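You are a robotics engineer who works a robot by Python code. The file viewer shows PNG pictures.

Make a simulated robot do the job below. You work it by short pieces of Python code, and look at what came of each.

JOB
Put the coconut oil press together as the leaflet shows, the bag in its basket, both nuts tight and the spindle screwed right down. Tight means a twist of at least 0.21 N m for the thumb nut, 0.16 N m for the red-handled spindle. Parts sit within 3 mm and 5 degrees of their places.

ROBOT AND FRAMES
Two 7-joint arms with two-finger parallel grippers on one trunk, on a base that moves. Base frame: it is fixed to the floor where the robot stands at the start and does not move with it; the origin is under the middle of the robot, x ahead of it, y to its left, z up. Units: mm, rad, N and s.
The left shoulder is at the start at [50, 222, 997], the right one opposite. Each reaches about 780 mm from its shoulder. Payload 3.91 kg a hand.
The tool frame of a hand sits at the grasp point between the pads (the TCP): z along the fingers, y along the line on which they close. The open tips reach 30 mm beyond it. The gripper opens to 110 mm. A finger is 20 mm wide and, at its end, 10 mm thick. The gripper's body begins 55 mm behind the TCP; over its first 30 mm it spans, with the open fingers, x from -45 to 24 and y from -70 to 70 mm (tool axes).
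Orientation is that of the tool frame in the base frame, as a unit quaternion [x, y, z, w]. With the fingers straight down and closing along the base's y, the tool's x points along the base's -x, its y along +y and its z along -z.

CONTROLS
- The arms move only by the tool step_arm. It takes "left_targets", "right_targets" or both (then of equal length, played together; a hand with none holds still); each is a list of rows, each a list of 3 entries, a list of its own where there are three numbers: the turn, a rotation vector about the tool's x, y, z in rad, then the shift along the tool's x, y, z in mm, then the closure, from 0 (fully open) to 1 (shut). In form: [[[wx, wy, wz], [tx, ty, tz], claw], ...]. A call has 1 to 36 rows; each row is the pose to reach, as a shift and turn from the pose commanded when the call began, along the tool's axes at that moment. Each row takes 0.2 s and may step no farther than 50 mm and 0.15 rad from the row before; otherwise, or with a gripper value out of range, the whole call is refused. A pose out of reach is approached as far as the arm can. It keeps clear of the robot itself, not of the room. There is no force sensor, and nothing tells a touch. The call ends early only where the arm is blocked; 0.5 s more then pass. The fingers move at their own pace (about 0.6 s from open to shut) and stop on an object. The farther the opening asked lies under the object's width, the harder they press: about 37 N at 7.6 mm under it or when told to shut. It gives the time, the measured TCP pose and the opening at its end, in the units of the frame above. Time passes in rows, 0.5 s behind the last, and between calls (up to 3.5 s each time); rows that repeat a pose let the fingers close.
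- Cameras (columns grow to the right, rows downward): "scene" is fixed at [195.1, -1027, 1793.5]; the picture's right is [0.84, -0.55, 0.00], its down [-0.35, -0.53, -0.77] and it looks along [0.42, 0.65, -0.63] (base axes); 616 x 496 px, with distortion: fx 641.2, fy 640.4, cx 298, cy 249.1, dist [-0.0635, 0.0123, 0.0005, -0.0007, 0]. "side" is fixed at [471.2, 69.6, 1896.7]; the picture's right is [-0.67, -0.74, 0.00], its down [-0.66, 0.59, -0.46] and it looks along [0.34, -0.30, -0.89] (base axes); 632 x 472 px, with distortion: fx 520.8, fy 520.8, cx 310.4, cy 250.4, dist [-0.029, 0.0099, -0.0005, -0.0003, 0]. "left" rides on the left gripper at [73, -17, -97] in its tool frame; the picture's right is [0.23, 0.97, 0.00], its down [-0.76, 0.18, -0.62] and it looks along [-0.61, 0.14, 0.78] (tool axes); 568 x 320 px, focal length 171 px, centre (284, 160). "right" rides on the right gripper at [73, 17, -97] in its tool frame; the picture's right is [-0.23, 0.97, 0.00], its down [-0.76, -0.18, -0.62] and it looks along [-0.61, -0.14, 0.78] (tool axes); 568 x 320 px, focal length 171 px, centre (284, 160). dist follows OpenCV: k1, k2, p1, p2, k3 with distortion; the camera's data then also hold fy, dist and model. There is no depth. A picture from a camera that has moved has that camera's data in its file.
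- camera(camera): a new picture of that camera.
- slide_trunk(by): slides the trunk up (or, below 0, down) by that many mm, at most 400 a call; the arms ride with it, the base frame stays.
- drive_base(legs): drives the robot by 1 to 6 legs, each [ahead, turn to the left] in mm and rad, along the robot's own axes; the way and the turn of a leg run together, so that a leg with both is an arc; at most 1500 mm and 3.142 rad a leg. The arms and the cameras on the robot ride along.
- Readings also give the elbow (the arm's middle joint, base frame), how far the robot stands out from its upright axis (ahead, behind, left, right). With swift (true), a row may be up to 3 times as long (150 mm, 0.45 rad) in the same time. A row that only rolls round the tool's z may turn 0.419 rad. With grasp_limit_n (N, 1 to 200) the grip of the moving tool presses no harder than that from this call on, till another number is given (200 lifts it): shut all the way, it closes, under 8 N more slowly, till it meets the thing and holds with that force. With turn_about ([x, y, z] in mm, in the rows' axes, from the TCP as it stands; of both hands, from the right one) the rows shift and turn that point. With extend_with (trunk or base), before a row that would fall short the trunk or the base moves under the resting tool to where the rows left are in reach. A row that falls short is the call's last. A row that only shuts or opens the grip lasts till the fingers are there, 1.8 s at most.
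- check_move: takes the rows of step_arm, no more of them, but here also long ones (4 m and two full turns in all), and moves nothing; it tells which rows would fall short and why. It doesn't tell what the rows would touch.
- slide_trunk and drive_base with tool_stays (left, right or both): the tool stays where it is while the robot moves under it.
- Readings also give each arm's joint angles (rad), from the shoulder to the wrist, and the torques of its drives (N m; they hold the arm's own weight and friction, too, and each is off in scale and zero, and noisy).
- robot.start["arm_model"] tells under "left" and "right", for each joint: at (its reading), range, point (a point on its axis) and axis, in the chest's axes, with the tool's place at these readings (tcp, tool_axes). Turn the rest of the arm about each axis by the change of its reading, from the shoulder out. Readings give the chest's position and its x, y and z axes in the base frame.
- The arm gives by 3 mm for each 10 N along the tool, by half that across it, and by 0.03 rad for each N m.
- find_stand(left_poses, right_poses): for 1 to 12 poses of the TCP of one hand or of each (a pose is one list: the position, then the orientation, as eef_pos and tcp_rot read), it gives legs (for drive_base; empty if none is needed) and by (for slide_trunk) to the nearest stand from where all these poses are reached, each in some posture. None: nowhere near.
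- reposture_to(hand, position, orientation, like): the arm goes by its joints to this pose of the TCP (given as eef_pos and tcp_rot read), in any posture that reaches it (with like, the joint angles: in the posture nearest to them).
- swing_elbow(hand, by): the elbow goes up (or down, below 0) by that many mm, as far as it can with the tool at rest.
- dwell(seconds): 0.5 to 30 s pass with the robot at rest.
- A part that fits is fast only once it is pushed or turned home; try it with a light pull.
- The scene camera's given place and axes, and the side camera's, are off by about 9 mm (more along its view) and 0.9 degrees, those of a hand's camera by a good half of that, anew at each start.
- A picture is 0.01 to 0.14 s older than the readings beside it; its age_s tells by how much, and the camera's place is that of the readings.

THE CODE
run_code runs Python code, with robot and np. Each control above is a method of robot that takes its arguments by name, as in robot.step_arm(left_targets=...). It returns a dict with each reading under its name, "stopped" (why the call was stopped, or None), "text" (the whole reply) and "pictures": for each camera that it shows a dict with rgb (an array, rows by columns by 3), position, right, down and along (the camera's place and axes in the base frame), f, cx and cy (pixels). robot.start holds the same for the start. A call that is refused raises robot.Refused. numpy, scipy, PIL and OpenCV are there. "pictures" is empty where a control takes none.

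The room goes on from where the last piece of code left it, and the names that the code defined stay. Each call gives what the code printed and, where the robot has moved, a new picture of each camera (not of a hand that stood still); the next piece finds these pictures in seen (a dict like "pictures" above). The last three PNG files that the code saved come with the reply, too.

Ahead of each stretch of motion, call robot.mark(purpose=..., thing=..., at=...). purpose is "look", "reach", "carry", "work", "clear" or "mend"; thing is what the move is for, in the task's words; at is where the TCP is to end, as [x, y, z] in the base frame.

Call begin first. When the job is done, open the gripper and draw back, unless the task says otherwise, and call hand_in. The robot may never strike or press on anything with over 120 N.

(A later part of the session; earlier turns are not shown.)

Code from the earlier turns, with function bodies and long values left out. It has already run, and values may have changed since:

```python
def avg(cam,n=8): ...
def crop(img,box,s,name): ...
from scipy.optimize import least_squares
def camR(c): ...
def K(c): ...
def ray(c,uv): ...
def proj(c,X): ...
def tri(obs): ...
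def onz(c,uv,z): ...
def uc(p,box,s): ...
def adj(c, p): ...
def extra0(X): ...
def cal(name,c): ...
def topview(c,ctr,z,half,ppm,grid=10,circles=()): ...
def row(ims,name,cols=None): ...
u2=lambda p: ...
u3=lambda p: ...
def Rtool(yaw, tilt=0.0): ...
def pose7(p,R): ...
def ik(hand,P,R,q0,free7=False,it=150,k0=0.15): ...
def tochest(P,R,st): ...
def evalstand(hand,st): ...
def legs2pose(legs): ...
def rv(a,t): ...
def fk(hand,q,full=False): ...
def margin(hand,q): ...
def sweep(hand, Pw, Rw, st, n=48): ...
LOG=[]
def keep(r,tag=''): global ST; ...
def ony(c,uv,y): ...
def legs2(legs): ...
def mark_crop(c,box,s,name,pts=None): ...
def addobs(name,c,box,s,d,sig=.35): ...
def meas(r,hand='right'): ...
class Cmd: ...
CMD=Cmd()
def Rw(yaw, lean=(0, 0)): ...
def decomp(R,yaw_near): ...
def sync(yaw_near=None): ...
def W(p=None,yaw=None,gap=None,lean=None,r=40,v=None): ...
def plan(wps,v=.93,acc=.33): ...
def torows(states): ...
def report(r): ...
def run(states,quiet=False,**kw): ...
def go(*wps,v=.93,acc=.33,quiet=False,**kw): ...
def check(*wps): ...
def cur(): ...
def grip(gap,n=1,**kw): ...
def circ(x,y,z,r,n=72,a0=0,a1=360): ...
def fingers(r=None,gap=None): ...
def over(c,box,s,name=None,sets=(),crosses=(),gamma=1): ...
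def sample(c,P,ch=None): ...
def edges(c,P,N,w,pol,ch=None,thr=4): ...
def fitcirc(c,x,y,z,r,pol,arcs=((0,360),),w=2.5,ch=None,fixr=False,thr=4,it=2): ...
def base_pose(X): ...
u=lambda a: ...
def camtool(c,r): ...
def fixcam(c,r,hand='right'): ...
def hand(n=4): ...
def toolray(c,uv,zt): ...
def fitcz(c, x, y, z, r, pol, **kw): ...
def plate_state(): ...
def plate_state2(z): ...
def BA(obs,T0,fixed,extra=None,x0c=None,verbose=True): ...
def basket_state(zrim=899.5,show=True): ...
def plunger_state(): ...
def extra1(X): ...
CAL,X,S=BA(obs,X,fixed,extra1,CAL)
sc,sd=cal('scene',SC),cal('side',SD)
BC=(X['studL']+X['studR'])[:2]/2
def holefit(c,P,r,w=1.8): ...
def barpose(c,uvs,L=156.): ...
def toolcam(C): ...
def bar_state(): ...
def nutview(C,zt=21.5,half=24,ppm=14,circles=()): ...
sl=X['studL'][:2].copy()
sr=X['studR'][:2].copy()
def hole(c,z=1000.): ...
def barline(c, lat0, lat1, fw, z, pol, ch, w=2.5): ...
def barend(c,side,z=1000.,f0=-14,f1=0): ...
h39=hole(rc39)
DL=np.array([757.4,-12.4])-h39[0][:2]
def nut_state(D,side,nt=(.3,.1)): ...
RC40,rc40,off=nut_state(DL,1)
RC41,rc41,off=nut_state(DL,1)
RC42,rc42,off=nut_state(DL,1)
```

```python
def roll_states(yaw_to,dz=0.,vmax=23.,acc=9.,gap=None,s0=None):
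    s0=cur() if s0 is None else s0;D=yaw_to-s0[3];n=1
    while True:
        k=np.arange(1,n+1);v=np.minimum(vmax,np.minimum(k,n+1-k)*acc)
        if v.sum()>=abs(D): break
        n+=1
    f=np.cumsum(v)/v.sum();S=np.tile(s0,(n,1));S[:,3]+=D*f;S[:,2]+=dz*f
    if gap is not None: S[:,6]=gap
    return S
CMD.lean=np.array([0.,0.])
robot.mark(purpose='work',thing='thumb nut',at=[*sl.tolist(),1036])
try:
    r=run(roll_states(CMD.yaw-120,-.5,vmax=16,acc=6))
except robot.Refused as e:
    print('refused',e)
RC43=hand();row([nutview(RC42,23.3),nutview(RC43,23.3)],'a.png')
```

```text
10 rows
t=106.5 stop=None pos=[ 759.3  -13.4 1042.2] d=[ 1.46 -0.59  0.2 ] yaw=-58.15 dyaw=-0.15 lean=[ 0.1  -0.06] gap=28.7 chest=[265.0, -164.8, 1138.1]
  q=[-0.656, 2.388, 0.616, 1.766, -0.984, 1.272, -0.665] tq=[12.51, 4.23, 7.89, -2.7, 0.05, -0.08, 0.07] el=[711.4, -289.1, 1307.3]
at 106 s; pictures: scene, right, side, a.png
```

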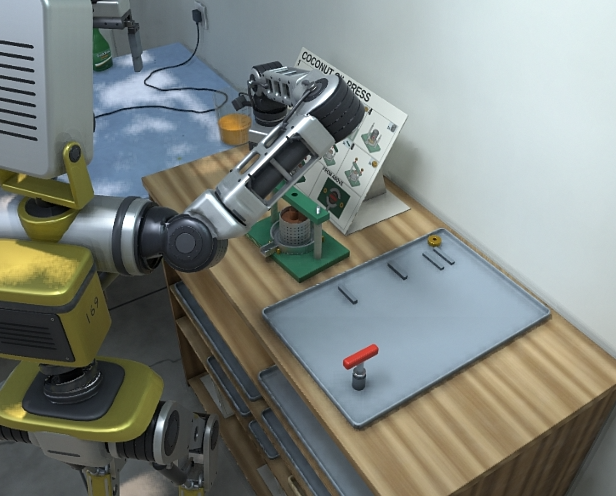

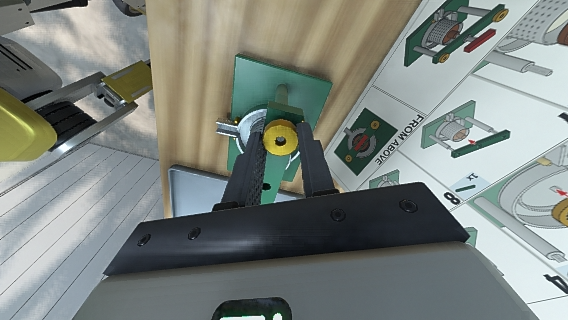

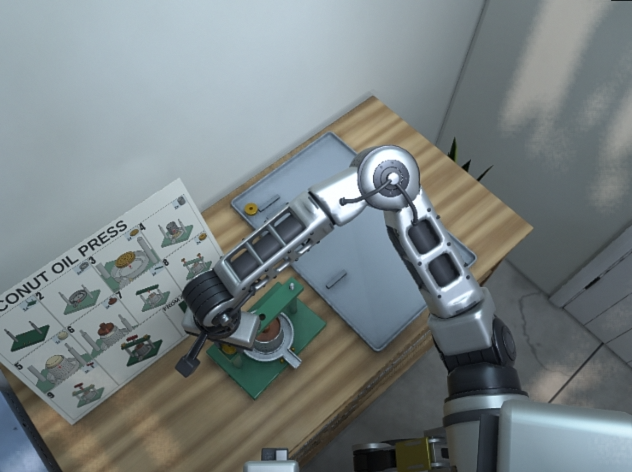

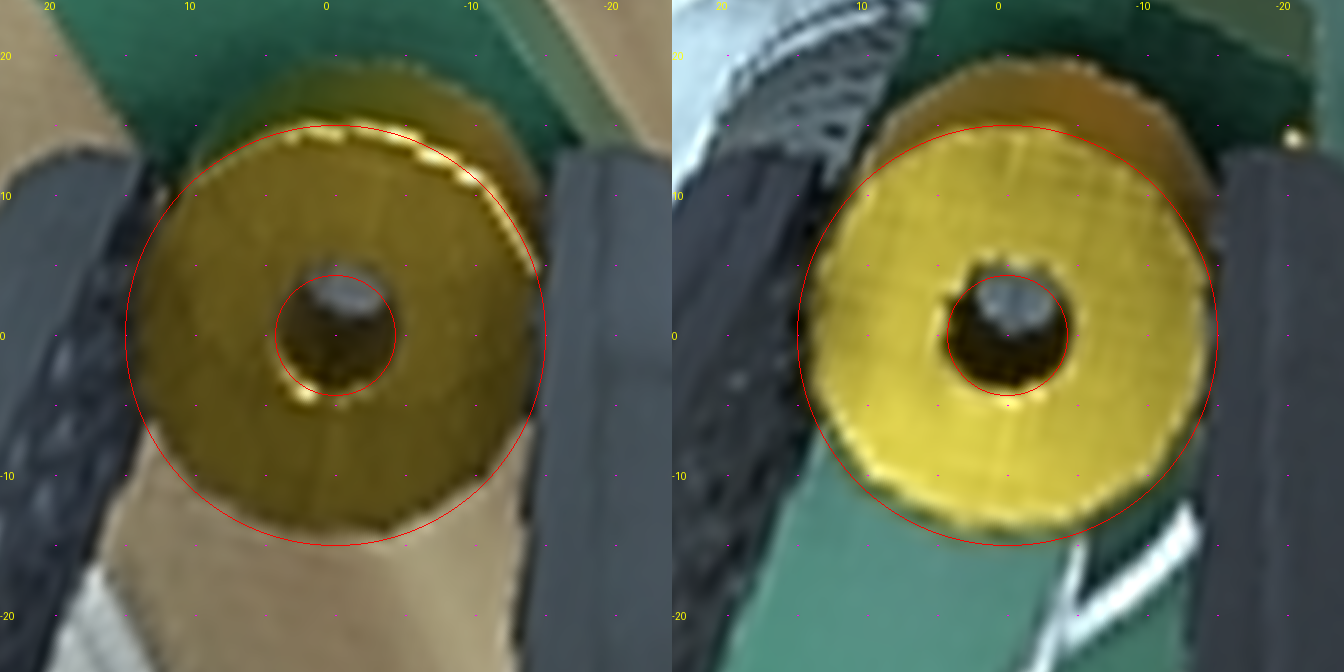

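```python
r=run(roll_states(-258,-3.3,vmax=18,acc=7))
RC44=hand();row([nutview(RC43,23.3),nutview(RC44,23.3)],'a.png')
SC44=avg('scene',3);SD44=avg('side',3)
```

```text
13 rows
t=109.4 stop=None pos=[ 757.6  -12.  1041.6] d=[-0.24  0.81  2.9 ] yaw=-258.14 dyaw=-0.14 lean=[0.65 0.07] gap=28.7 chest=[264.7, -164.4, 1138.0]
  q=[-0.609, 2.44, 0.529, 1.77, -0.916, 1.206, 2.782] tq=[10.18, 3.74, 4.57, -1.96, -0.16, 0.49, 0.08] el=[698.2, -285.6, 1319.4]
at 109 s; pictures: scene, right, side, a.png
```

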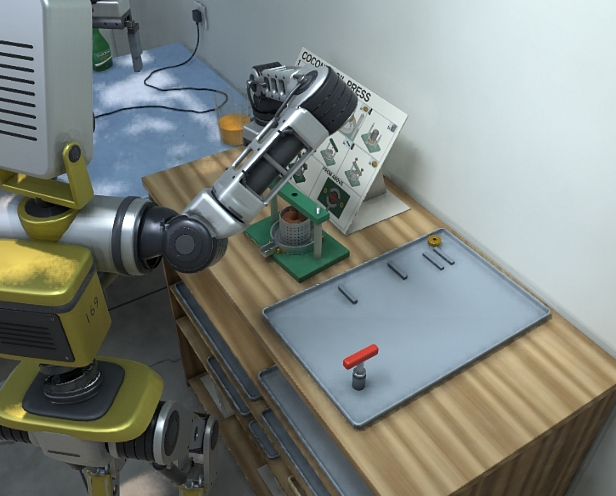

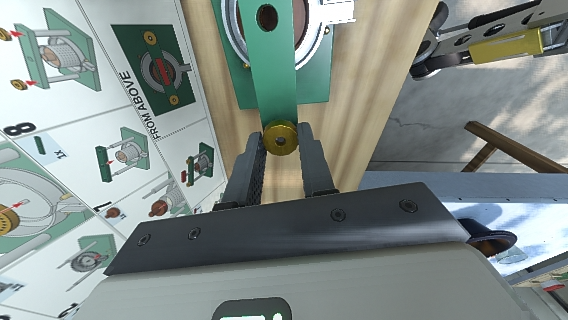

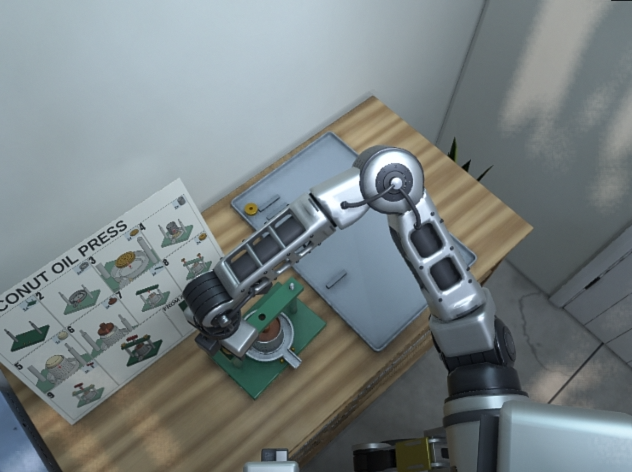

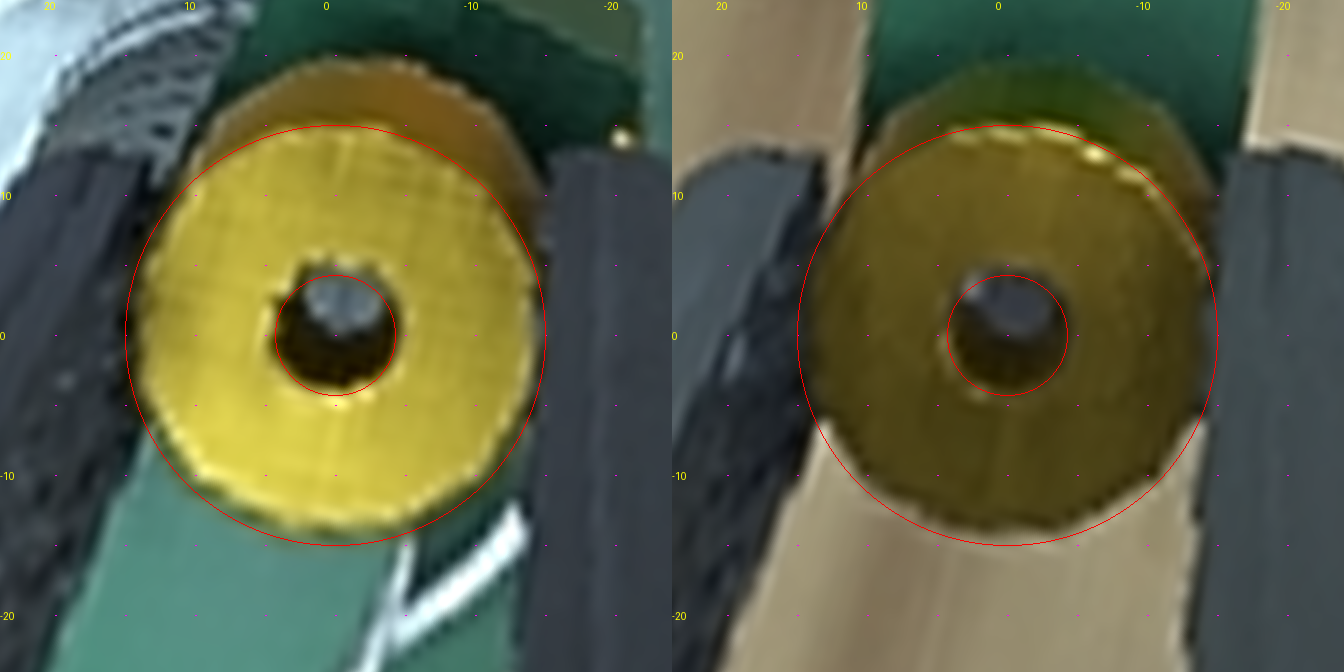

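```python
def cycle(y_back,y_fwd,dz,force,open_gap=37,dxy=(0,0),dz_back=0.,quiet=False):
    s=cur();s[6]=open_gap
    back=roll_states(y_back,dz_back,vmax=23.8,acc=12,s0=s);f=np.linspace(0,1,len(back)+1)[1:];back[:,:2]+=np.outer(f,dxy)
    c=back[-1].copy();c[6]=0
    fwd=roll_states(y_fwd,dz,vmax=22,acc=9,s0=c)
    S=np.vstack([s,back,back[-1],c,fwd]);print(len(S),'rows')
    if len(S)<=36: return run(S,quiet=quiet,grasp_limit_n=force)
    run(np.vstack([s,back]),quiet=True,grasp_limit_n=force)
    return run(np.vstack([c,fwd]),quiet=quiet)
try:
    r=cycle(42,-264,-1.05,11,dxy=(0,.4),dz_back=.6)
except robot.Refused as e: print('refused',e)
RC45=hand();row([nutview(RC44,23.3),nutview(RC45,22.3)],'a.png')
print(hole(cal('right',RC44))[0],RC44['tool'][0],hole(cal('right',RC45))[0],RC45['tool'][0])
```

```text
33 rows
33 rows
t=117.5 stop=None pos=[ 758.4  -14.1 1039.1] d=[ 0.56 -1.69  0.85] yaw=-264.32 dyaw=-0.32 lean=[0.08 0.08] gap=28.7 chest=[264.6, -164.7, 1137.8]
  q=[-0.614, 2.445, 0.527, 1.768, -0.916, 1.208, 2.889] tq=[11.53, 3.82, 5.45, -3.03, -0.5, 0.24, 0.06] el=[698.9, -282.9, 1319.2]
[764.02 -89.99   6.71] [ 757.78  -12.11 1041.66] [764.41 -90.93   6.65] [ 758.58  -14.11 1039.23]
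at 117 s; pictures: scene, right, side, a.png
```

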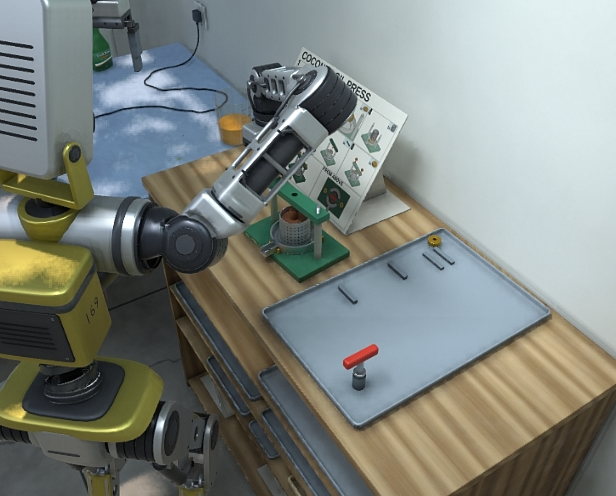

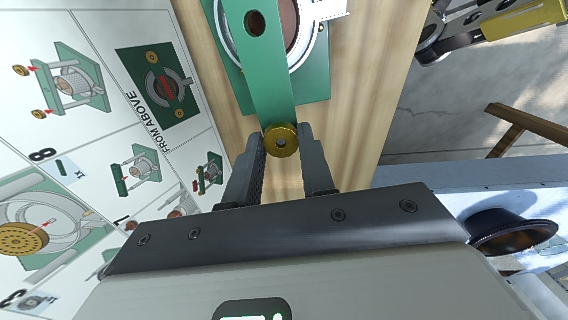

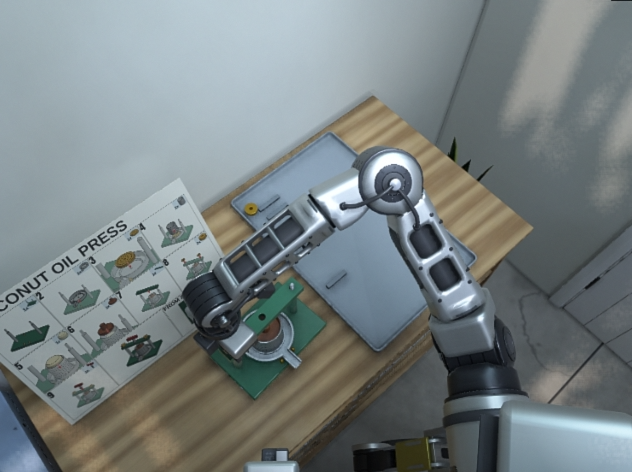

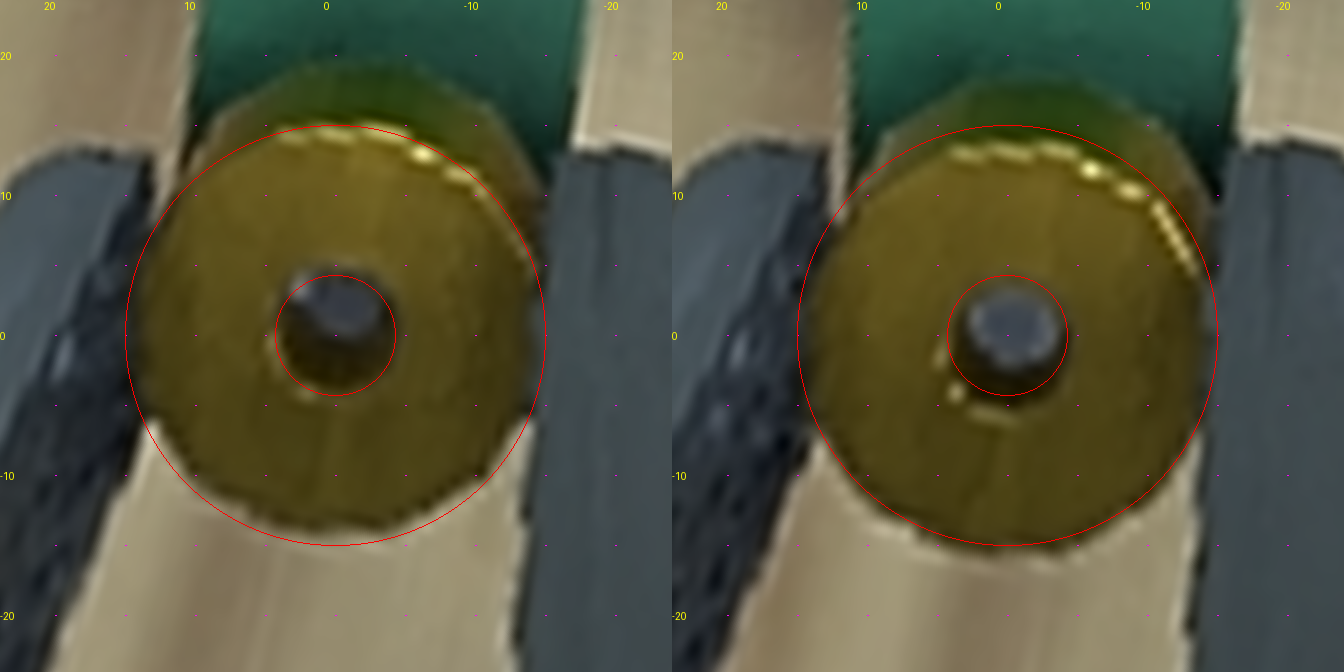

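```python
ims=[nutview(RC45,22.3,22,10)]
for i in range(2):
    r=cycle(66,-264,-1.15,11,dxy=(.4,.4) if i==0 else (0,0))
    C=hand();ims.append(nutview(C,22.3,22,10));print(hole(cal('right',C))[0],C['tool'][0])
    if r['stopped'] or abs(r['right_joint torques'][6])>.2: break
row(ims,'a.png')
```

```text
35 rows
35 rows
t=126.0 stop=None pos=[ 757.9  -11.6 1038.3] d=[-0.34  0.41  1.2 ] yaw=-264.09 dyaw=-0.09 lean=[0.15 0.33] gap=28.7 chest=[265.4, -164.7, 1138.5]
  q=[-0.621, 2.443, 0.527, 1.765, -0.915, 1.206, 2.883] tq=[12.08, 3.84, 6.12, -3.47, -0.75, -0.2, 0.07] el=[698.2, -280.0, 1317.5]
[763.85 -89.19   6.7 ] [ 758.08  -11.84 1038.31]
35 rows
35 rows
t=134.5 stop=None pos=[ 758.4  -12.9 1037.5] d=[ 0.16 -0.89  1.55] yaw=-264.09 dyaw=-0.09 lean=[0.23 0.26] gap=28.7 chest=[265.5, -164.4, 1138.9]
  q=[-0.627, 2.436, 0.536, 1.768, -0.925, 1.208, 2.89] tq=[11.58, 3.65, 5.52, -2.91, -0.52, 0.25, 0.07] el=[704.7, -283.5, 1317.2]
[764.38 -90.38   6.69] [ 758.61  -12.99 1037.51]
at 134 s; pictures: scene, side, a.png
```

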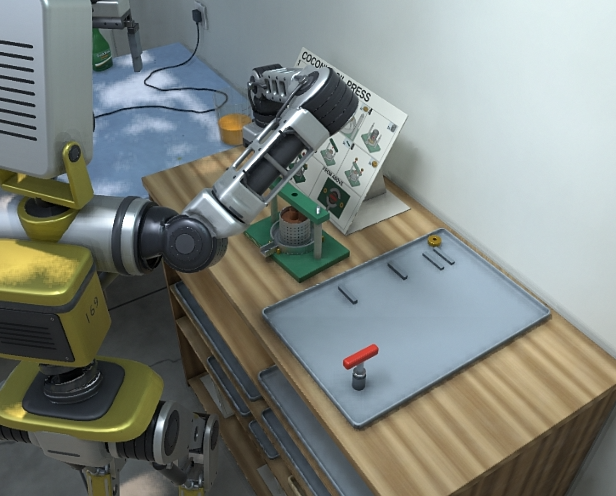

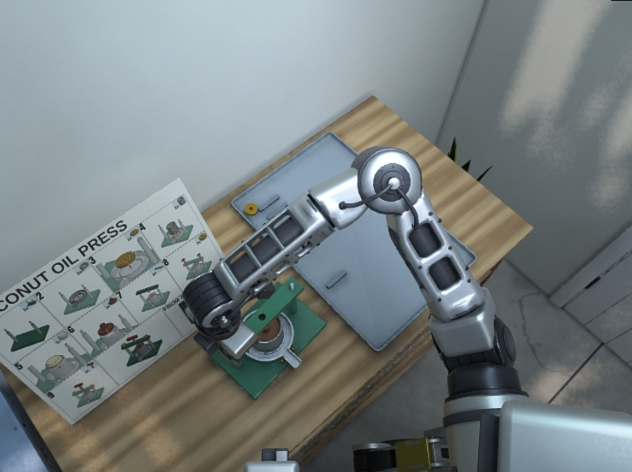

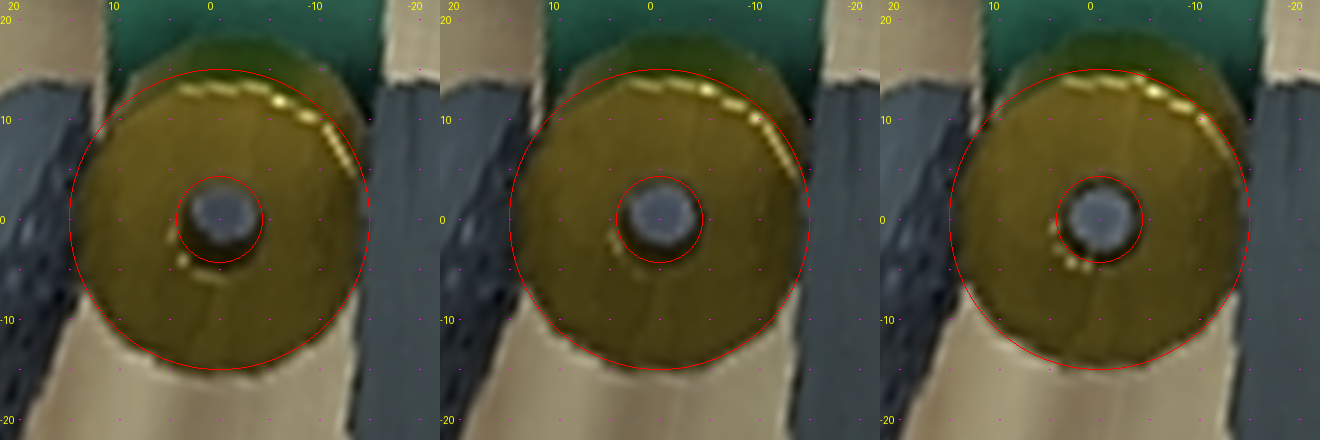

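```python
ims=[]
r=cycle(66,-264,-1.15,11)
C=hand();ims.append(nutview(C,22.3,22,10));print(hole(cal('right',C))[0],C['tool'][0])
def tq7(n=1): return ST['right_joint torques'][6]
def creep(y_end,step,pitch,thr):
    while CMD.yaw>y_end+1e-6:
        y=max(y_end,CMD.yaw-step);r=run(roll_states(y,-(CMD.yaw-y)/360*pitch,vmax=18,acc=9),quiet=True)
        p,R=meas(r);print(f"yaw {y:.0f} dyaw {decomp(R,y)[0]-y:.2f} z {p[2]} gap {r['right_finger_gap']} tq {r['right_joint torques']}")
        if r['stopped'] or abs(tq7())>thr: return True
    return False
done=abs(tq7())>.2
if not done:
    r=cycle(66,-44,-.38,11);done=abs(tq7())>.2
    if not done: done=creep(-264,110,1.25,.2)
C=hand();ims.append(nutview(C,22.3,22,10));row(ims,'a.png');print(done)
```

```text
35 rows
35 rows
t=143.1 stop=None pos=[ 757.9  -12.3 1035.9] d=[-0.34 -0.29  1.1 ] yaw=-263.84 dyaw=0.16 lean=[0.07 0.25] gap=29.3 chest=[265.5, -164.9, 1138.5]
  q=[-0.618, 2.457, 0.511, 1.765, -0.904, 1.19, 2.873] tq=[11.24, 4.0, 6.46, -3.47, -0.62, -0.39, 0.28] el=[698.2, -276.7, 1322.2]
[765.46 -90.     6.67] [ 758.19  -12.3  1035.89]
True
at 143 s; pictures: scene, side, a.png
```

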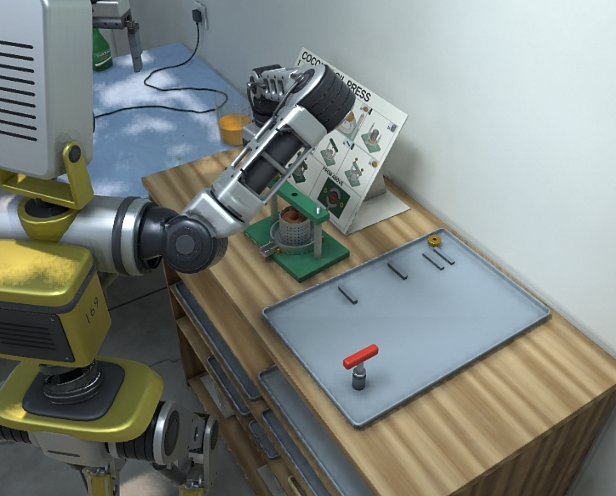

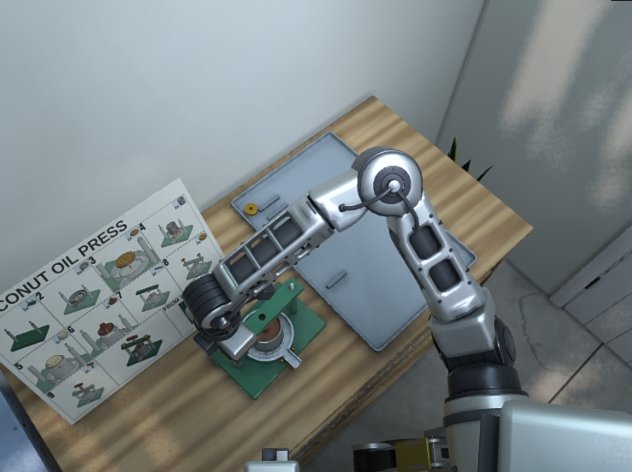

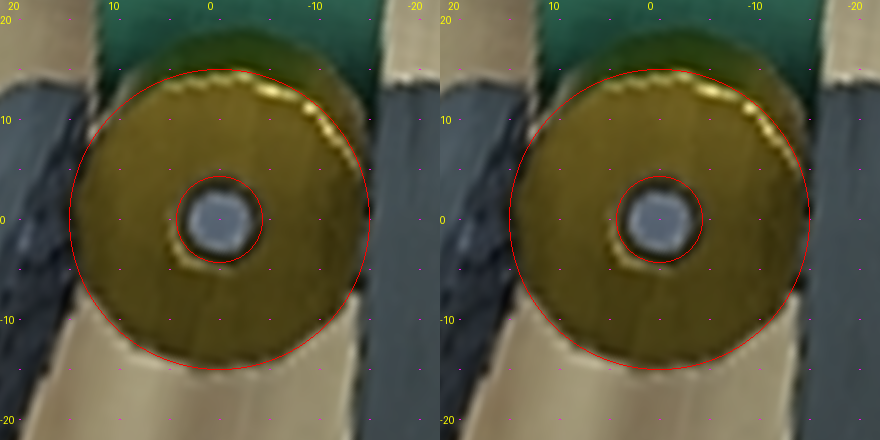

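```python
RC46=C;SD46=avg('side',4);SC46=avg('scene',4)
K4=[X[k] for k in('cFL','cFR','cBR','cBL','studR','pinFL','pinFR')]
row([over(cal('side',c),(225,270,335,400),7,None,[],K4) for c in(SD44,SD46)],'a.png')
row([over(cal('right',c),(200,0,370,130),5,None,[circ(*BC,1000,6.6)],K4) for c in(RC45,RC46)],'b.png')
```

```text
at 143 s; pictures: a.png, b.png
```

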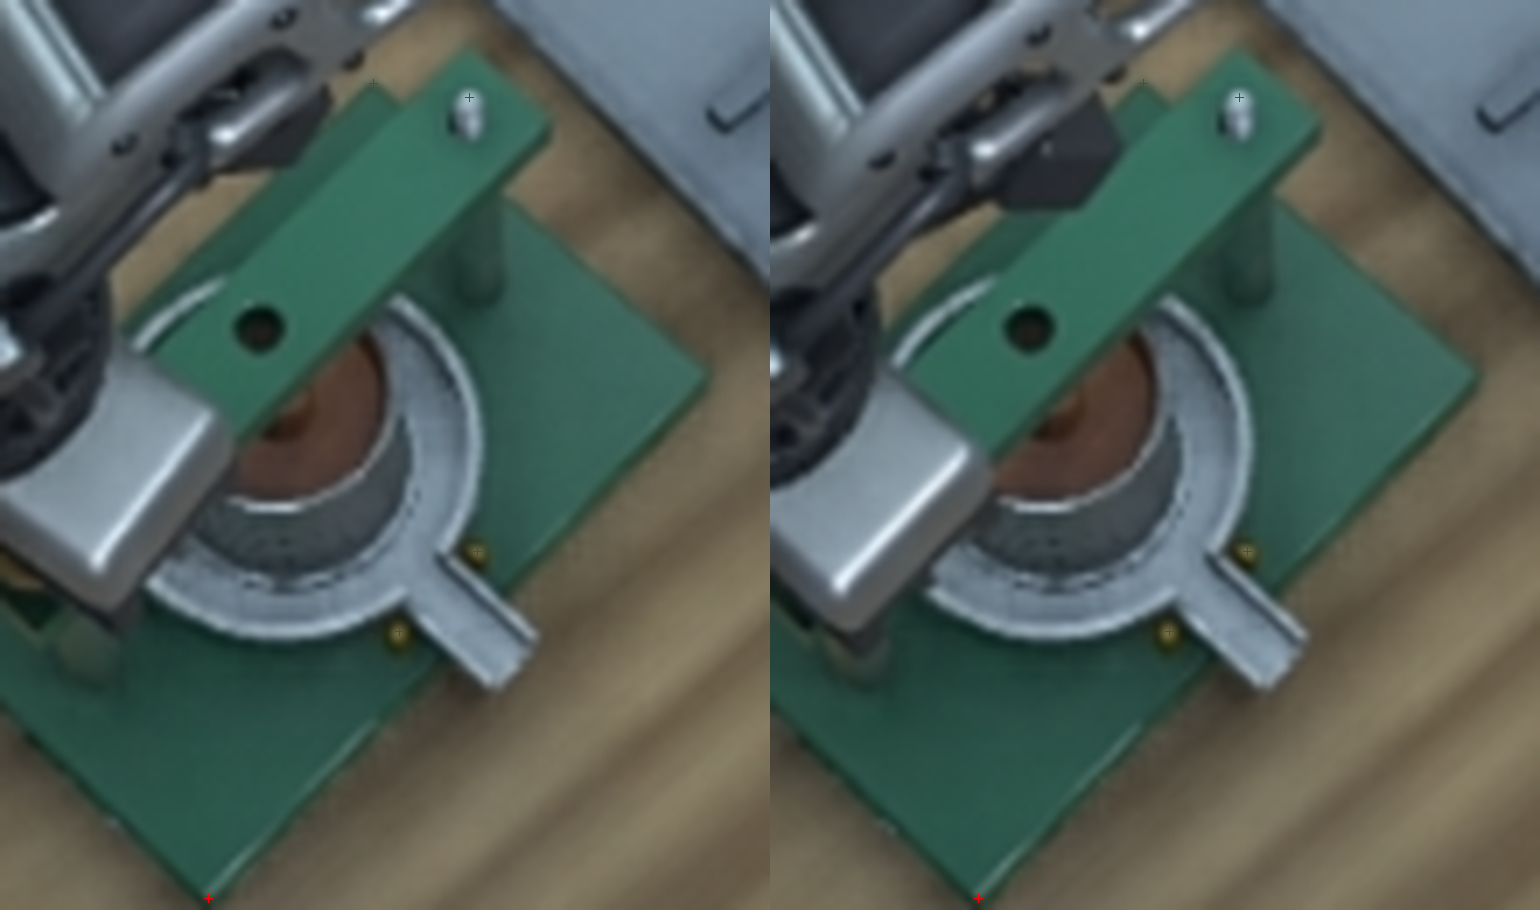

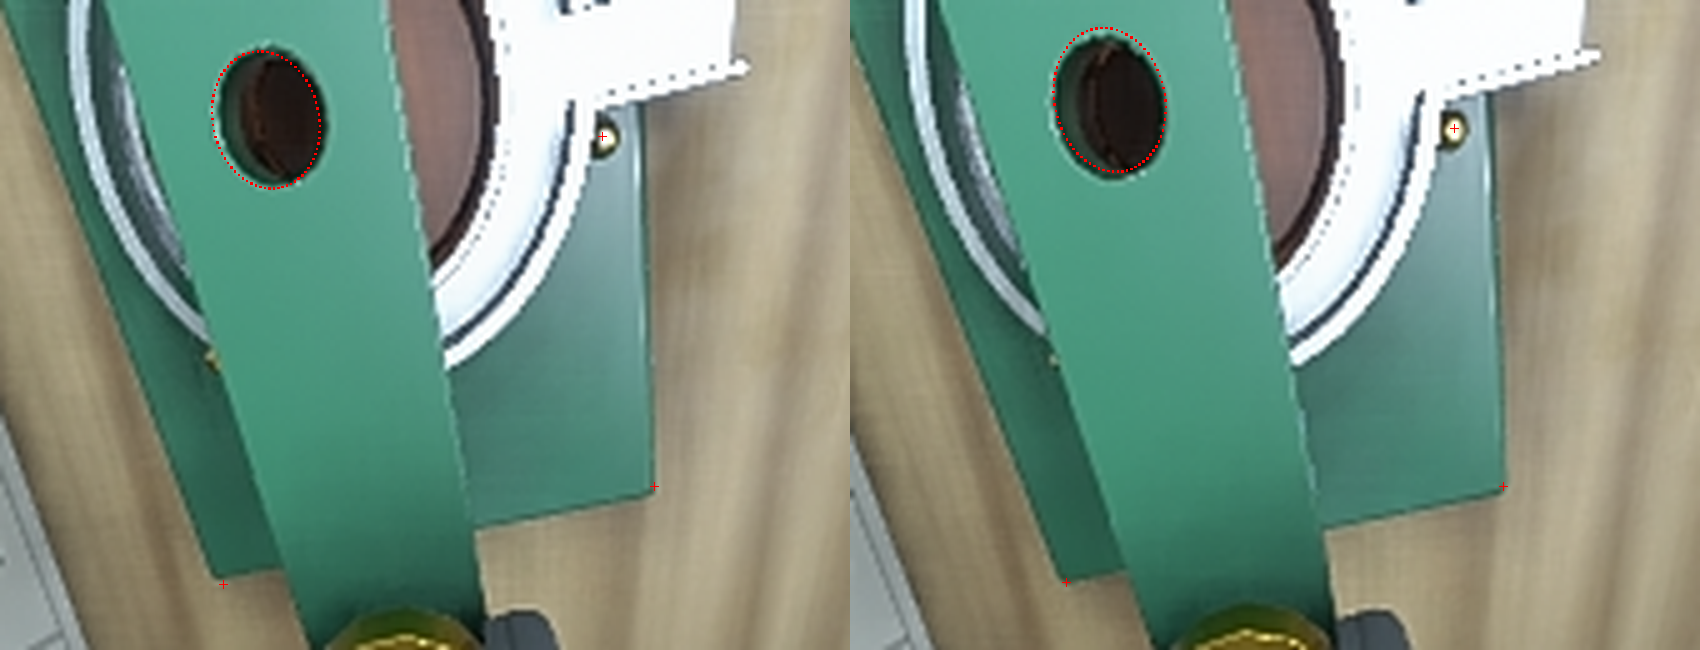

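```python
z7=[l[1]['right_joint torques'][6] for l in LOG[:38] if isinstance(l[0],tuple)];print('free wrist torque',np.median(z7),np.std(z7))
s=cur();a=s.copy();a[3]-=2;b=s.copy();b[3]-=4
r=run([s,a,b],grasp_limit_n=19)
C=hand();row([nutview(RC46,22.3,22,12),nutview(C,22.3,22,12)],'a.png');RC47=C
```

```text
free wrist torque 0.01 0.060142687478552684
3 rows
t=144.2 stop=None pos=[ 757.9  -11.9 1035.9] d=[-0.34  0.11  1.1 ] yaw=-267.89 dyaw=0.11 lean=[0.08 0.24] gap=29.3 chest=[265.6, -164.8, 1138.5]
  q=[-0.611, 2.47, 0.497, 1.765, -0.892, 1.182, 2.936] tq=[10.99, 3.67, 6.4, -3.74, -0.52, -0.25, 0.24] el=[698.7, -279.7, 1323.2]
at 144 s; pictures: scene, right, side, a.png
```

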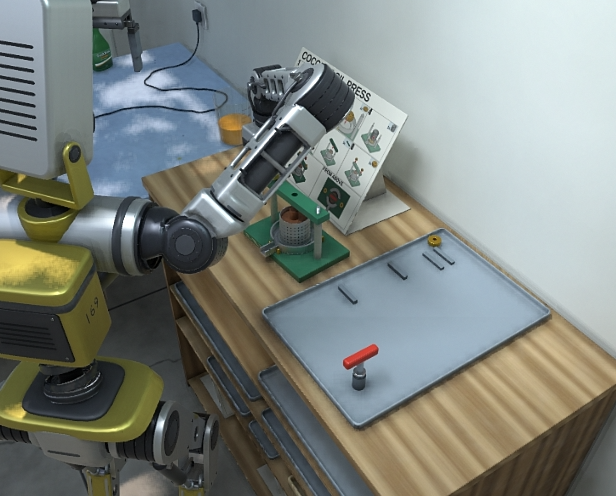

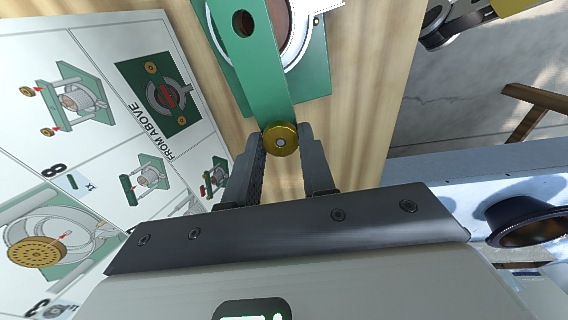

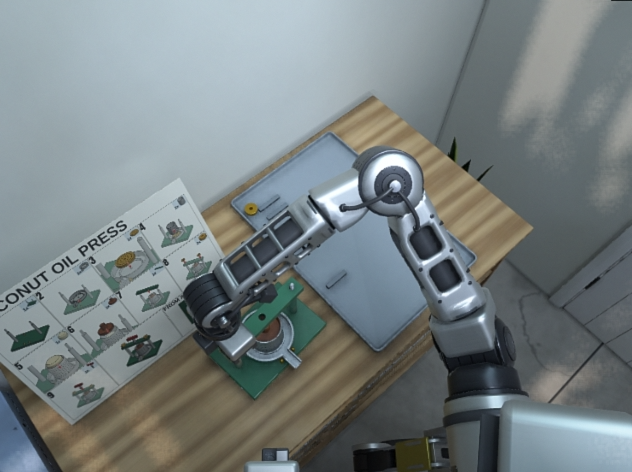

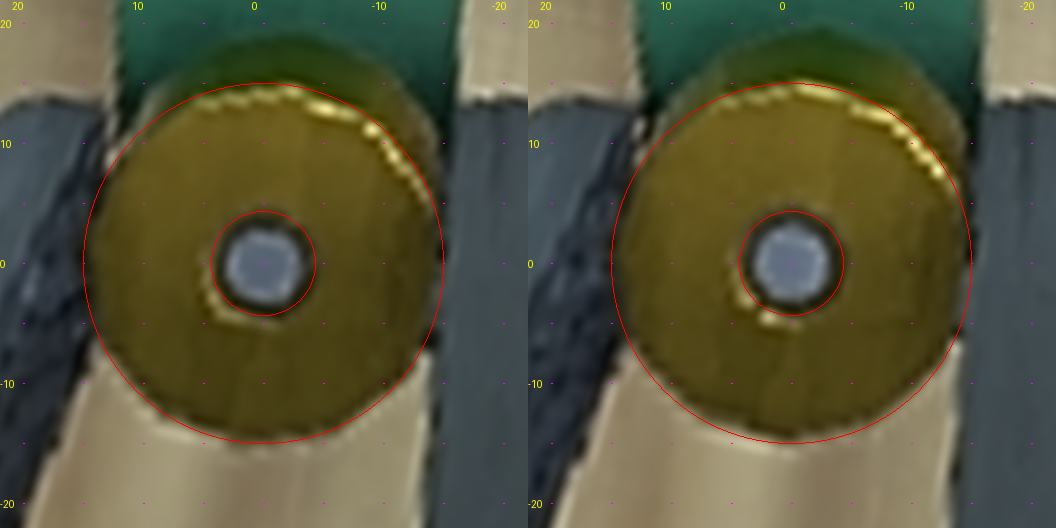

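```python
def nutphase(C,zt=22.3,arcs=((115,245),)):
    tc=toolcam(C);ctr=fitcirc(tc,0,0,-zt,3.1,-1,ch=(-1,0,1),w=1.8,thr=1.5)[0]
    P=np.vstack([circ(0,0,-zt,14.7,int((b-a)/1.5),a,b) for a,b in arcs]);N=(P-[0,0,-zt])/14.7;P=P+[ctr[0],0,0]
    E=edges(tc,P,N,2.2,1,(-.3,0,1),1.5);best=None
    def f(v):
        th=np.arctan2(E[:,1]-v[1],E[:,0]-v[0]);d=(th-v[3]+np.pi/12)%(np.pi/6)-np.pi/12
        return np.hypot(E[:,0]-v[0],E[:,1]-v[1])*np.cos(d)-v[2]
    for ph in np.radians(np.arange(0,30,5)):
        s=least_squares(f,[ctr[0],0,14.4,ph],loss='cauchy',f_scale=.1)
        if best is None or s.cost<best.cost: best=s
    ph=(np.degrees(best.x[3])+15)%30-15   # flat normal angle (ccw from above) relative to tool x
    return round(ph,1),best.x[:3].round(2),round(float(np.median(np.abs(best.fun))),3),ctr.round(2)
for C in (RC44,RC45,RC46,RC47): print(nutphase(C),decomp(C['tool'][1],-260)[0])
```

```text
(np.float64(1.0), array([ 1.04, -0.23, 14.42]), 0.079, array([ 1.31, -0.36,  4.11])) -258.14207759684444
(np.float64(1.3), array([-1.06, -0.04, 14.54]), 0.078, array([ 0.56, -0.37,  3.31])) -264.3084433360653
(np.float64(8.1), array([ 0.08, -0.03, 14.88]), 0.065, array([0.05, 0.03, 3.73])) -263.818742069899
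(np.float64(13.6), array([ 0.01,  0.02, 14.51]), 0.079, array([0.28, 0.02, 3.74])) -267.8763738780137
at 144 s; pictures: none, as the robot has not moved
```

```python
import inspect
robot.mark(purpose='work',thing='thumb nut',at=[758.2,-12.0,1034.8])
s=cur();s[6]=37
back=roll_states(-225,0.,vmax=23.8,acc=12,s0=s)
c=back[-1].copy();c[6]=0
r=run(np.vstack([s,back,back[-1],c]),grasp_limit_n=32)
print(r['right_finger_gap'],r['right_joint torques'])
C=hand();print(nutphase(C,22.3))
r=run(roll_states(-231,0,vmax=3,acc=3),quiet=True)
p,R=meas(r);print(decomp(R,CMD.yaw)[0],p,r['right_finger_gap'],r['right_joint torques'])
C=hand();print(nutphase(C,22.3))
```

```text
6 rows
t=146.4 stop=None pos=[ 758.3  -14.2 1036. ] d=[ 0.06 -2.19  1.2 ] yaw=-225.03 dyaw=-0.03 lean=[0.03 0.36] gap=28.5 chest=[263.8, -164.2, 1138.1]
  q=[-0.682, 2.379, 0.632, 1.768, -1.0, 1.269, 2.255] tq=[11.15, 3.71, 7.87, -2.72, -0.19, -0.32, -0.06] el=[715.9, -289.8, 1302.7]
28.5 [11.15, 3.71, 7.87, -2.72, -0.19, -0.32, -0.06]
(np.float64(-0.7), array([-1.48, -0.06, 14.38]), 0.095, array([-1.  , -0.29,  3.89]))
-230.41444242303055 [ 758.1  -14.1 1036. ] 28.5 [11.5, 4.06, 7.17, -3.06, -0.03, -0.5, 0.54]
(np.float64(0.6), array([-1.22, -0.07, 14.44]), 0.075, array([-0.89, -0.09,  3.8 ]))
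at 147 s; pictures: scene, right, side
```

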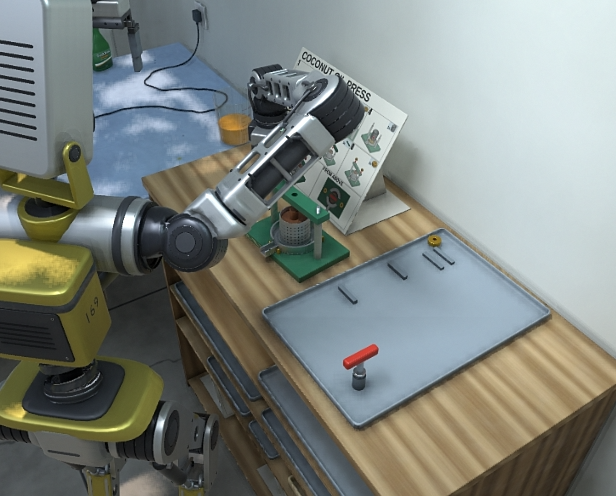

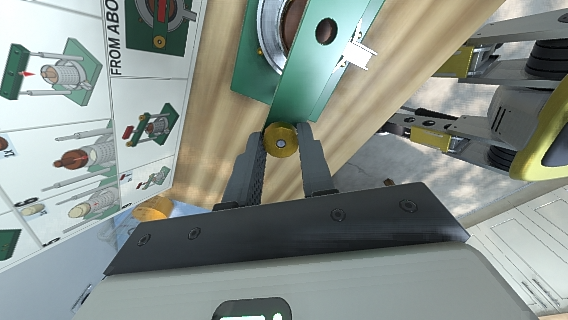

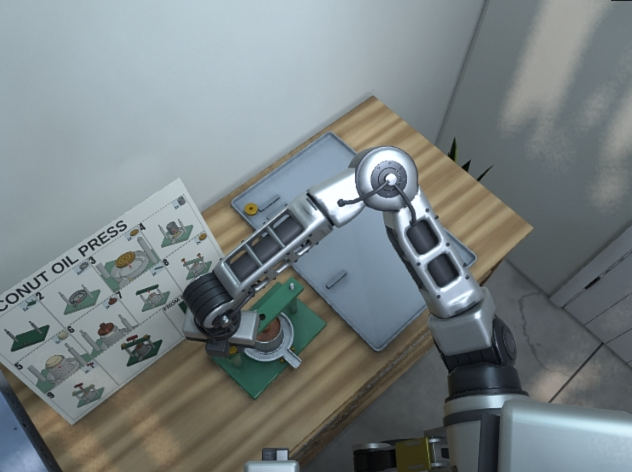

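```python
r=robot.camera(camera='side');print({k:v for k,v in r.items() if k not in('pictures','text')})
print(X.keys())
```

```text
{'stopped': None, 'taken': ''}
dict_keys(['postLtop', 'postRtop', 'postLbase', 'postRbase', 'pinBL', 'pinBR', 'pinFL', 'pinFR', 'cBL', 'cFL', 'cFR', 'cBR', 'barN', 'barC', 'barF', 'nut1', 'nut2', 'panpin', 'plate', 'plunger', 'bag', 'basket', 'hN', 'hF', 'tNL', 'tFL', 'tFR', 'tNR', 'spout', 'tabNL', 'studL', 'shL', 'studR', 'shR', 'panc', 'fA', 'fB', 'fC', 'fD', 'fE', 'fF'])
at 147 s; pictures: none, as the robot has not moved
```

```python
s1=cal('side',avg('side',6));c1=cal('scene',avg('scene',6))
pts=[X[k] for k in ['cBL','cFL','cFR','cBR','studR','hN','hF','nut2']]
def boxof(c,P,m=25):
    uv=proj(c,np.array(P));return (int(uv[:,0].min()-m),int(uv[:,1].min()-m),int(uv[:,0].max()+m),int(uv[:,1].max()+m))
P4=[X[k] for k in ['cBL','cFL','cFR','cBR','studR']]
b1=boxof(s1,P4,12);b2=boxof(c1,P4,12)
row([over(sd,b1,4,crosses=P4),over(s1,b1,4,crosses=P4),over(sc,b2,4,crosses=P4),over(c1,b2,4,crosses=P4)],'a.png',2)
print(X['nut2'],sl,sr)
for tag,l in LOG[-60:]:
    if isinstance(tag,tuple): print(np.round(tag[1],1),l['right_joint angles'],l['right_elbow'])
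```

```text
[1023.03 -259.81  877.97] [757.84 -12.61] [ 772.56 -168.81]
[ 776.  -521.   960.  -203.7    0.     0.    22. ] [0.38, 2.26, -1.084, 1.775, -0.937, 0.963, 0.571] [531.2, -546.2, 1303.6]
[ 776.7 -518.5  900.  -203.7    0.     0.     0. ] [0.319, 2.145, -1.138, 1.768, -1.007, 0.82, 0.616] [561.4, -550.6, 1278.8]
[ 821.3  -84.9 1050.   -84.7    0.     0.     0. ] [-0.833, 2.505, 0.71, 1.431, -0.942, 1.346, -0.541] [681.6, -333.9, 1294.0]
[819.7 -86.3 936.  -84.7   0.    0.    0. ] [-1.028, 2.489, 0.656, 1.511, -1.058, 1.089, -0.475] [705.1, -323.8, 1251.6]
[817.6 -84.4 911.5 -84.7   0.    0.    0. ] [-1.073, 2.505, 0.649, 1.503, -1.066, 1.045, -0.466] [710.2, -314.1, 1244.9]
[817.6 -84.4 913.  -84.7   0.    0.   12. ] [-1.073, 2.505, 0.648, 1.504, -1.066, 1.042, -0.464] [707.5, -315.4, 1239.1]
[ 653.6 -410.6  945.   -90.     0.     0.    74. ] [-1.04, 0.869, 1.29, 2.431, -1.691, 1.915, -0.73] [453.2, -600.9, 1044.8]
[ 654.3 -410.2  894.5  -90.     0.     0.     0. ] [-1.016, 0.801, 1.082, 2.409, -1.878, 1.806, -0.791] [440.6, -595.7, 1027.0]
[ 764.8  -91.3 1000.     5.4    0.     0.     0. ] [-0.977, 2.327, 0.942, 1.733, -1.203, 1.354, -1.833] [702.0, -366.4, 1248.7]
[764.2 -88.9 924.    5.4   0.    0.    0. ] [-1.07, 2.382, 0.81, 1.754, -1.264, 1.138, -1.792] [707.0, -347.7, 1231.2]
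[767.3 -88.9 922.    5.4   0.    0.    0. ] [-1.08, 2.384, 0.808, 1.737, -1.262, 1.134, -1.808] [709.9, -351.1, 1231.0]
[766.5 -88.6 915.8   5.4   0.    0.    0. ] [-1.089, 2.386, 0.805, 1.737, -1.267, 1.122, -1.805] [713.6, -345.5, 1231.4]
[766.5 -88.6 915.8   5.4   0.    0.   67. ] [-1.089, 2.386, 0.805, 1.738, -1.271, 1.119, -1.803] [713.6, -345.5, 1231.4]
[ 948.1 -382.1 1040.   -12.     0.     0.    84. ] [-0.796, 1.983, 0.696, 0.998, -1.255, 1.611, -2.564] [675.4, -469.1, 1212.7]
[ 948.3 -381.7  936.   -12.     0.     0.     0. ] [-0.403, 1.333, 0.686, 1.264, -1.864, 1.756, -2.539] [678.4, -472.2, 1079.4]
[ 765.8  -91.5 1000.     5.4    0.     0.     0. ] [-0.654, 2.026, 0.641, 1.962, -1.258, 1.379, -1.747] [728.7, -373.7, 1239.3]
[764.3 -91.8 966.5   5.4   0.    0.    0. ] [-0.738, 2.009, 0.632, 1.988, -1.33, 1.307, -1.721] [730.8, -371.1, 1229.1]
[764.3 -90.3 954.    5.4   0.    0.    0. ] [-0.766, 2.019, 0.62, 1.99, -1.347, 1.269, -1.71] [733.0, -366.2, 1228.0]
[764.3 -90.3 954.    5.4   0.    0.   78. ] [-0.766, 2.018, 0.62, 1.99, -1.349, 1.269, -1.71] [733.0, -366.2, 1228.0]
[1031.2 -372.9  960.   -22.     0.     0.    74. ] [-1.127, 1.946, 0.585, 0.49, -0.984, 1.459, -2.73] [746.8, -365.9, 1174.7]
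[1030.9 -373.3  914.3  -22.     0.     0.     0. ] [-1.178, 2.049, 0.047, 0.524, -0.41, 1.265, -2.824] [752.3, -344.5, 1174.5]
[ 765.8  -91.5 1008.     5.4    0.     0.     0. ] [-0.382, 2.34, 0.194, 1.974, -0.965, 1.08, -1.902] [687.5, -337.0, 1329.8]
[764.2 -89.8 978.5   5.4   0.    0.    0. ] [-0.464, 2.344, 0.188, 1.988, -1.016, 0.995, -1.868] [695.3, -330.1, 1317.2]
[764.2 -89.8 978.5   5.4   0.    0.   64. ] [-0.464, 2.342, 0.19, 1.988, -1.018, 0.995, -1.876] [696.1, -328.3, 1317.2]
[ 972.3 -496.9  950.   -20.     0.     0.    36. ] [0.284, 1.751, -0.71, 0.789, -1.145, 1.405, -2.847] [690.3, -466.8, 1180.3]
[ 971.7 -496.3  908.5  -20.     0.     0.     0. ] [0.279, 1.696, -0.778, 0.787, -1.122, 1.316, -2.847] [691.7, -464.2, 1162.3]
[ 765.3  -91.  1001.     5.4    0.     0.     0. ] [-0.421, 2.295, 0.237, 1.97, -1.019, 1.103, -1.873] [694.6, -342.2, 1308.3]
[763.5 -90.5 992.    5.4   0.    0.    0. ] [-0.438, 2.295, 0.234, 1.981, -1.035, 1.079, -1.861] [697.1, -340.3, 1308.9]
[763.3 -90.3 971.7   5.4   0.    0.    0. ] [-0.49, 2.297, 0.229, 1.988, -1.068, 1.025, -1.84] [703.9, -335.4, 1304.5]
[763.3 -90.3 971.7   5.4   0.    0.   27. ] [-0.49, 2.297, 0.229, 1.99, -1.068, 1.023, -1.84] [703.9, -335.4, 1304.5]
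[ 723.8 -316.4  949.4    0.1    0.    -4.7   50. ] [0.745, 2.323, -1.148, 2.405, -1.435, 0.986, -2.112] [556.4, -518.9, 1280.8]
[ 727.  -314.9  904.6    0.1    0.    -4.8    0. ] [0.677, 2.21, -1.248, 2.384, -1.63, 0.88, -1.984] [589.0, -510.7, 1267.9]
[ 764.7  -90.  1054.   -84.3    0.     0.     0. ] [-0.298, 2.323, 0.255, 1.934, -0.918, 1.229, -0.356] [680.0, -353.0, 1330.1]
[ 766.   -89.9 1049.5  -84.2    0.     0.     0. ] [-0.311, 2.323, 0.253, 1.929, -0.923, 1.218, -0.36] [677.9, -354.3, 1330.8]
[ 765.7  -89.9 1039.5  -84.2    0.     0.     0. ] [-0.332, 2.32, 0.248, 1.941, -0.939, 1.192, -0.353] [683.8, -351.7, 1327.2]
[ 765.5  -89.9 1013.2  -84.2    0.     0.     0. ] [-0.386, 2.32, 0.234, 1.96, -0.977, 1.126, -0.328] [689.7, -345.7, 1321.8]
[ 765.5  -89.9 1014.7  -84.2    0.     0.    46. ] [-0.384, 2.32, 0.232, 1.967, -0.984, 1.115, -0.321] [689.4, -342.6, 1320.9]
[ 916.6 -270.8  922.     0.     0.     0.    37. ] [0.077, 1.656, -0.258, 1.515, -1.468, 1.393, -2.37] [700.4, -454.1, 1159.4]
[ 917.2 -270.5  900.5  -12.     0.     0.     0. ] [0.054, 1.606, -0.246, 1.501, -1.517, 1.381, -2.162] [700.0, -451.9, 1142.4]
[ 757.8  -12.6 1096.    62.     0.     0.     0. ] [-0.66, 2.349, 0.801, 1.682, -0.99, 1.487, -2.745] [714.1, -295.8, 1303.8]
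[ 758.5  -12.7 1053.5   62.     0.     0.     0. ] [-0.717, 2.328, 0.759, 1.745, -1.047, 1.382, -2.73] [721.9, -294.4, 1287.3]
[ 757.8  -12.7 1046.    62.     0.     0.     0. ] [-0.73, 2.327, 0.752, 1.756, -1.058, 1.363, -2.721] [721.8, -295.8, 1285.8]
[ 757.8  -12.8 1042.5   62.     0.     0.     0. ] [-0.73, 2.323, 0.75, 1.763, -1.063, 1.354, -2.719] [721.1, -293.3, 1284.1]
[ 757.8  -12.8 1042.   -58.     0.     0.     0. ] [-0.656, 2.388, 0.616, 1.766, -0.984, 1.272, -0.665] [711.4, -289.1, 1307.3]
[ 757.8  -12.8 1038.7 -258.     0.     0.     0. ] [-0.609, 2.44, 0.529, 1.77, -0.916, 1.206, 2.782] [698.2, -285.6, 1319.4]
[ 757.8  -12.4 1038.2 -264.     0.     0.     0. ] [-0.614, 2.445, 0.527, 1.768, -0.916, 1.208, 2.889] [698.9, -282.9, 1319.2]
[ 758.2  -12.  1037.1 -264.     0.     0.     0. ] [-0.621, 2.443, 0.527, 1.765, -0.915, 1.206, 2.883] [698.2, -280.0, 1317.5]
[ 758.2  -12.  1035.9 -264.     0.     0.     0. ] [-0.627, 2.436, 0.536, 1.768, -0.925, 1.208, 2.89] [704.7, -283.5, 1317.2]
[ 758.2  -12.  1034.8 -264.     0.     0.     0. ] [-0.618, 2.457, 0.511, 1.765, -0.904, 1.19, 2.873] [698.2, -276.7, 1322.2]
[ 758.2  -12.  1034.8 -268.     0.     0.     0. ] [-0.611, 2.47, 0.497, 1.765, -0.892, 1.182, 2.936] [698.7, -279.7, 1323.2]
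[ 758.2  -12.  1034.8 -225.     0.     0.     0. ] [-0.682, 2.379, 0.632, 1.768, -1.0, 1.269, 2.255] [715.9, -289.8, 1302.7]
[ 758.2  -12.  1034.8 -231.     0.     0.     0. ] [-0.672, 2.389, 0.613, 1.768, -0.988, 1.257, 2.34] [711.2, -288.3, 1306.8]
at 147 s; pictures: a.png
```

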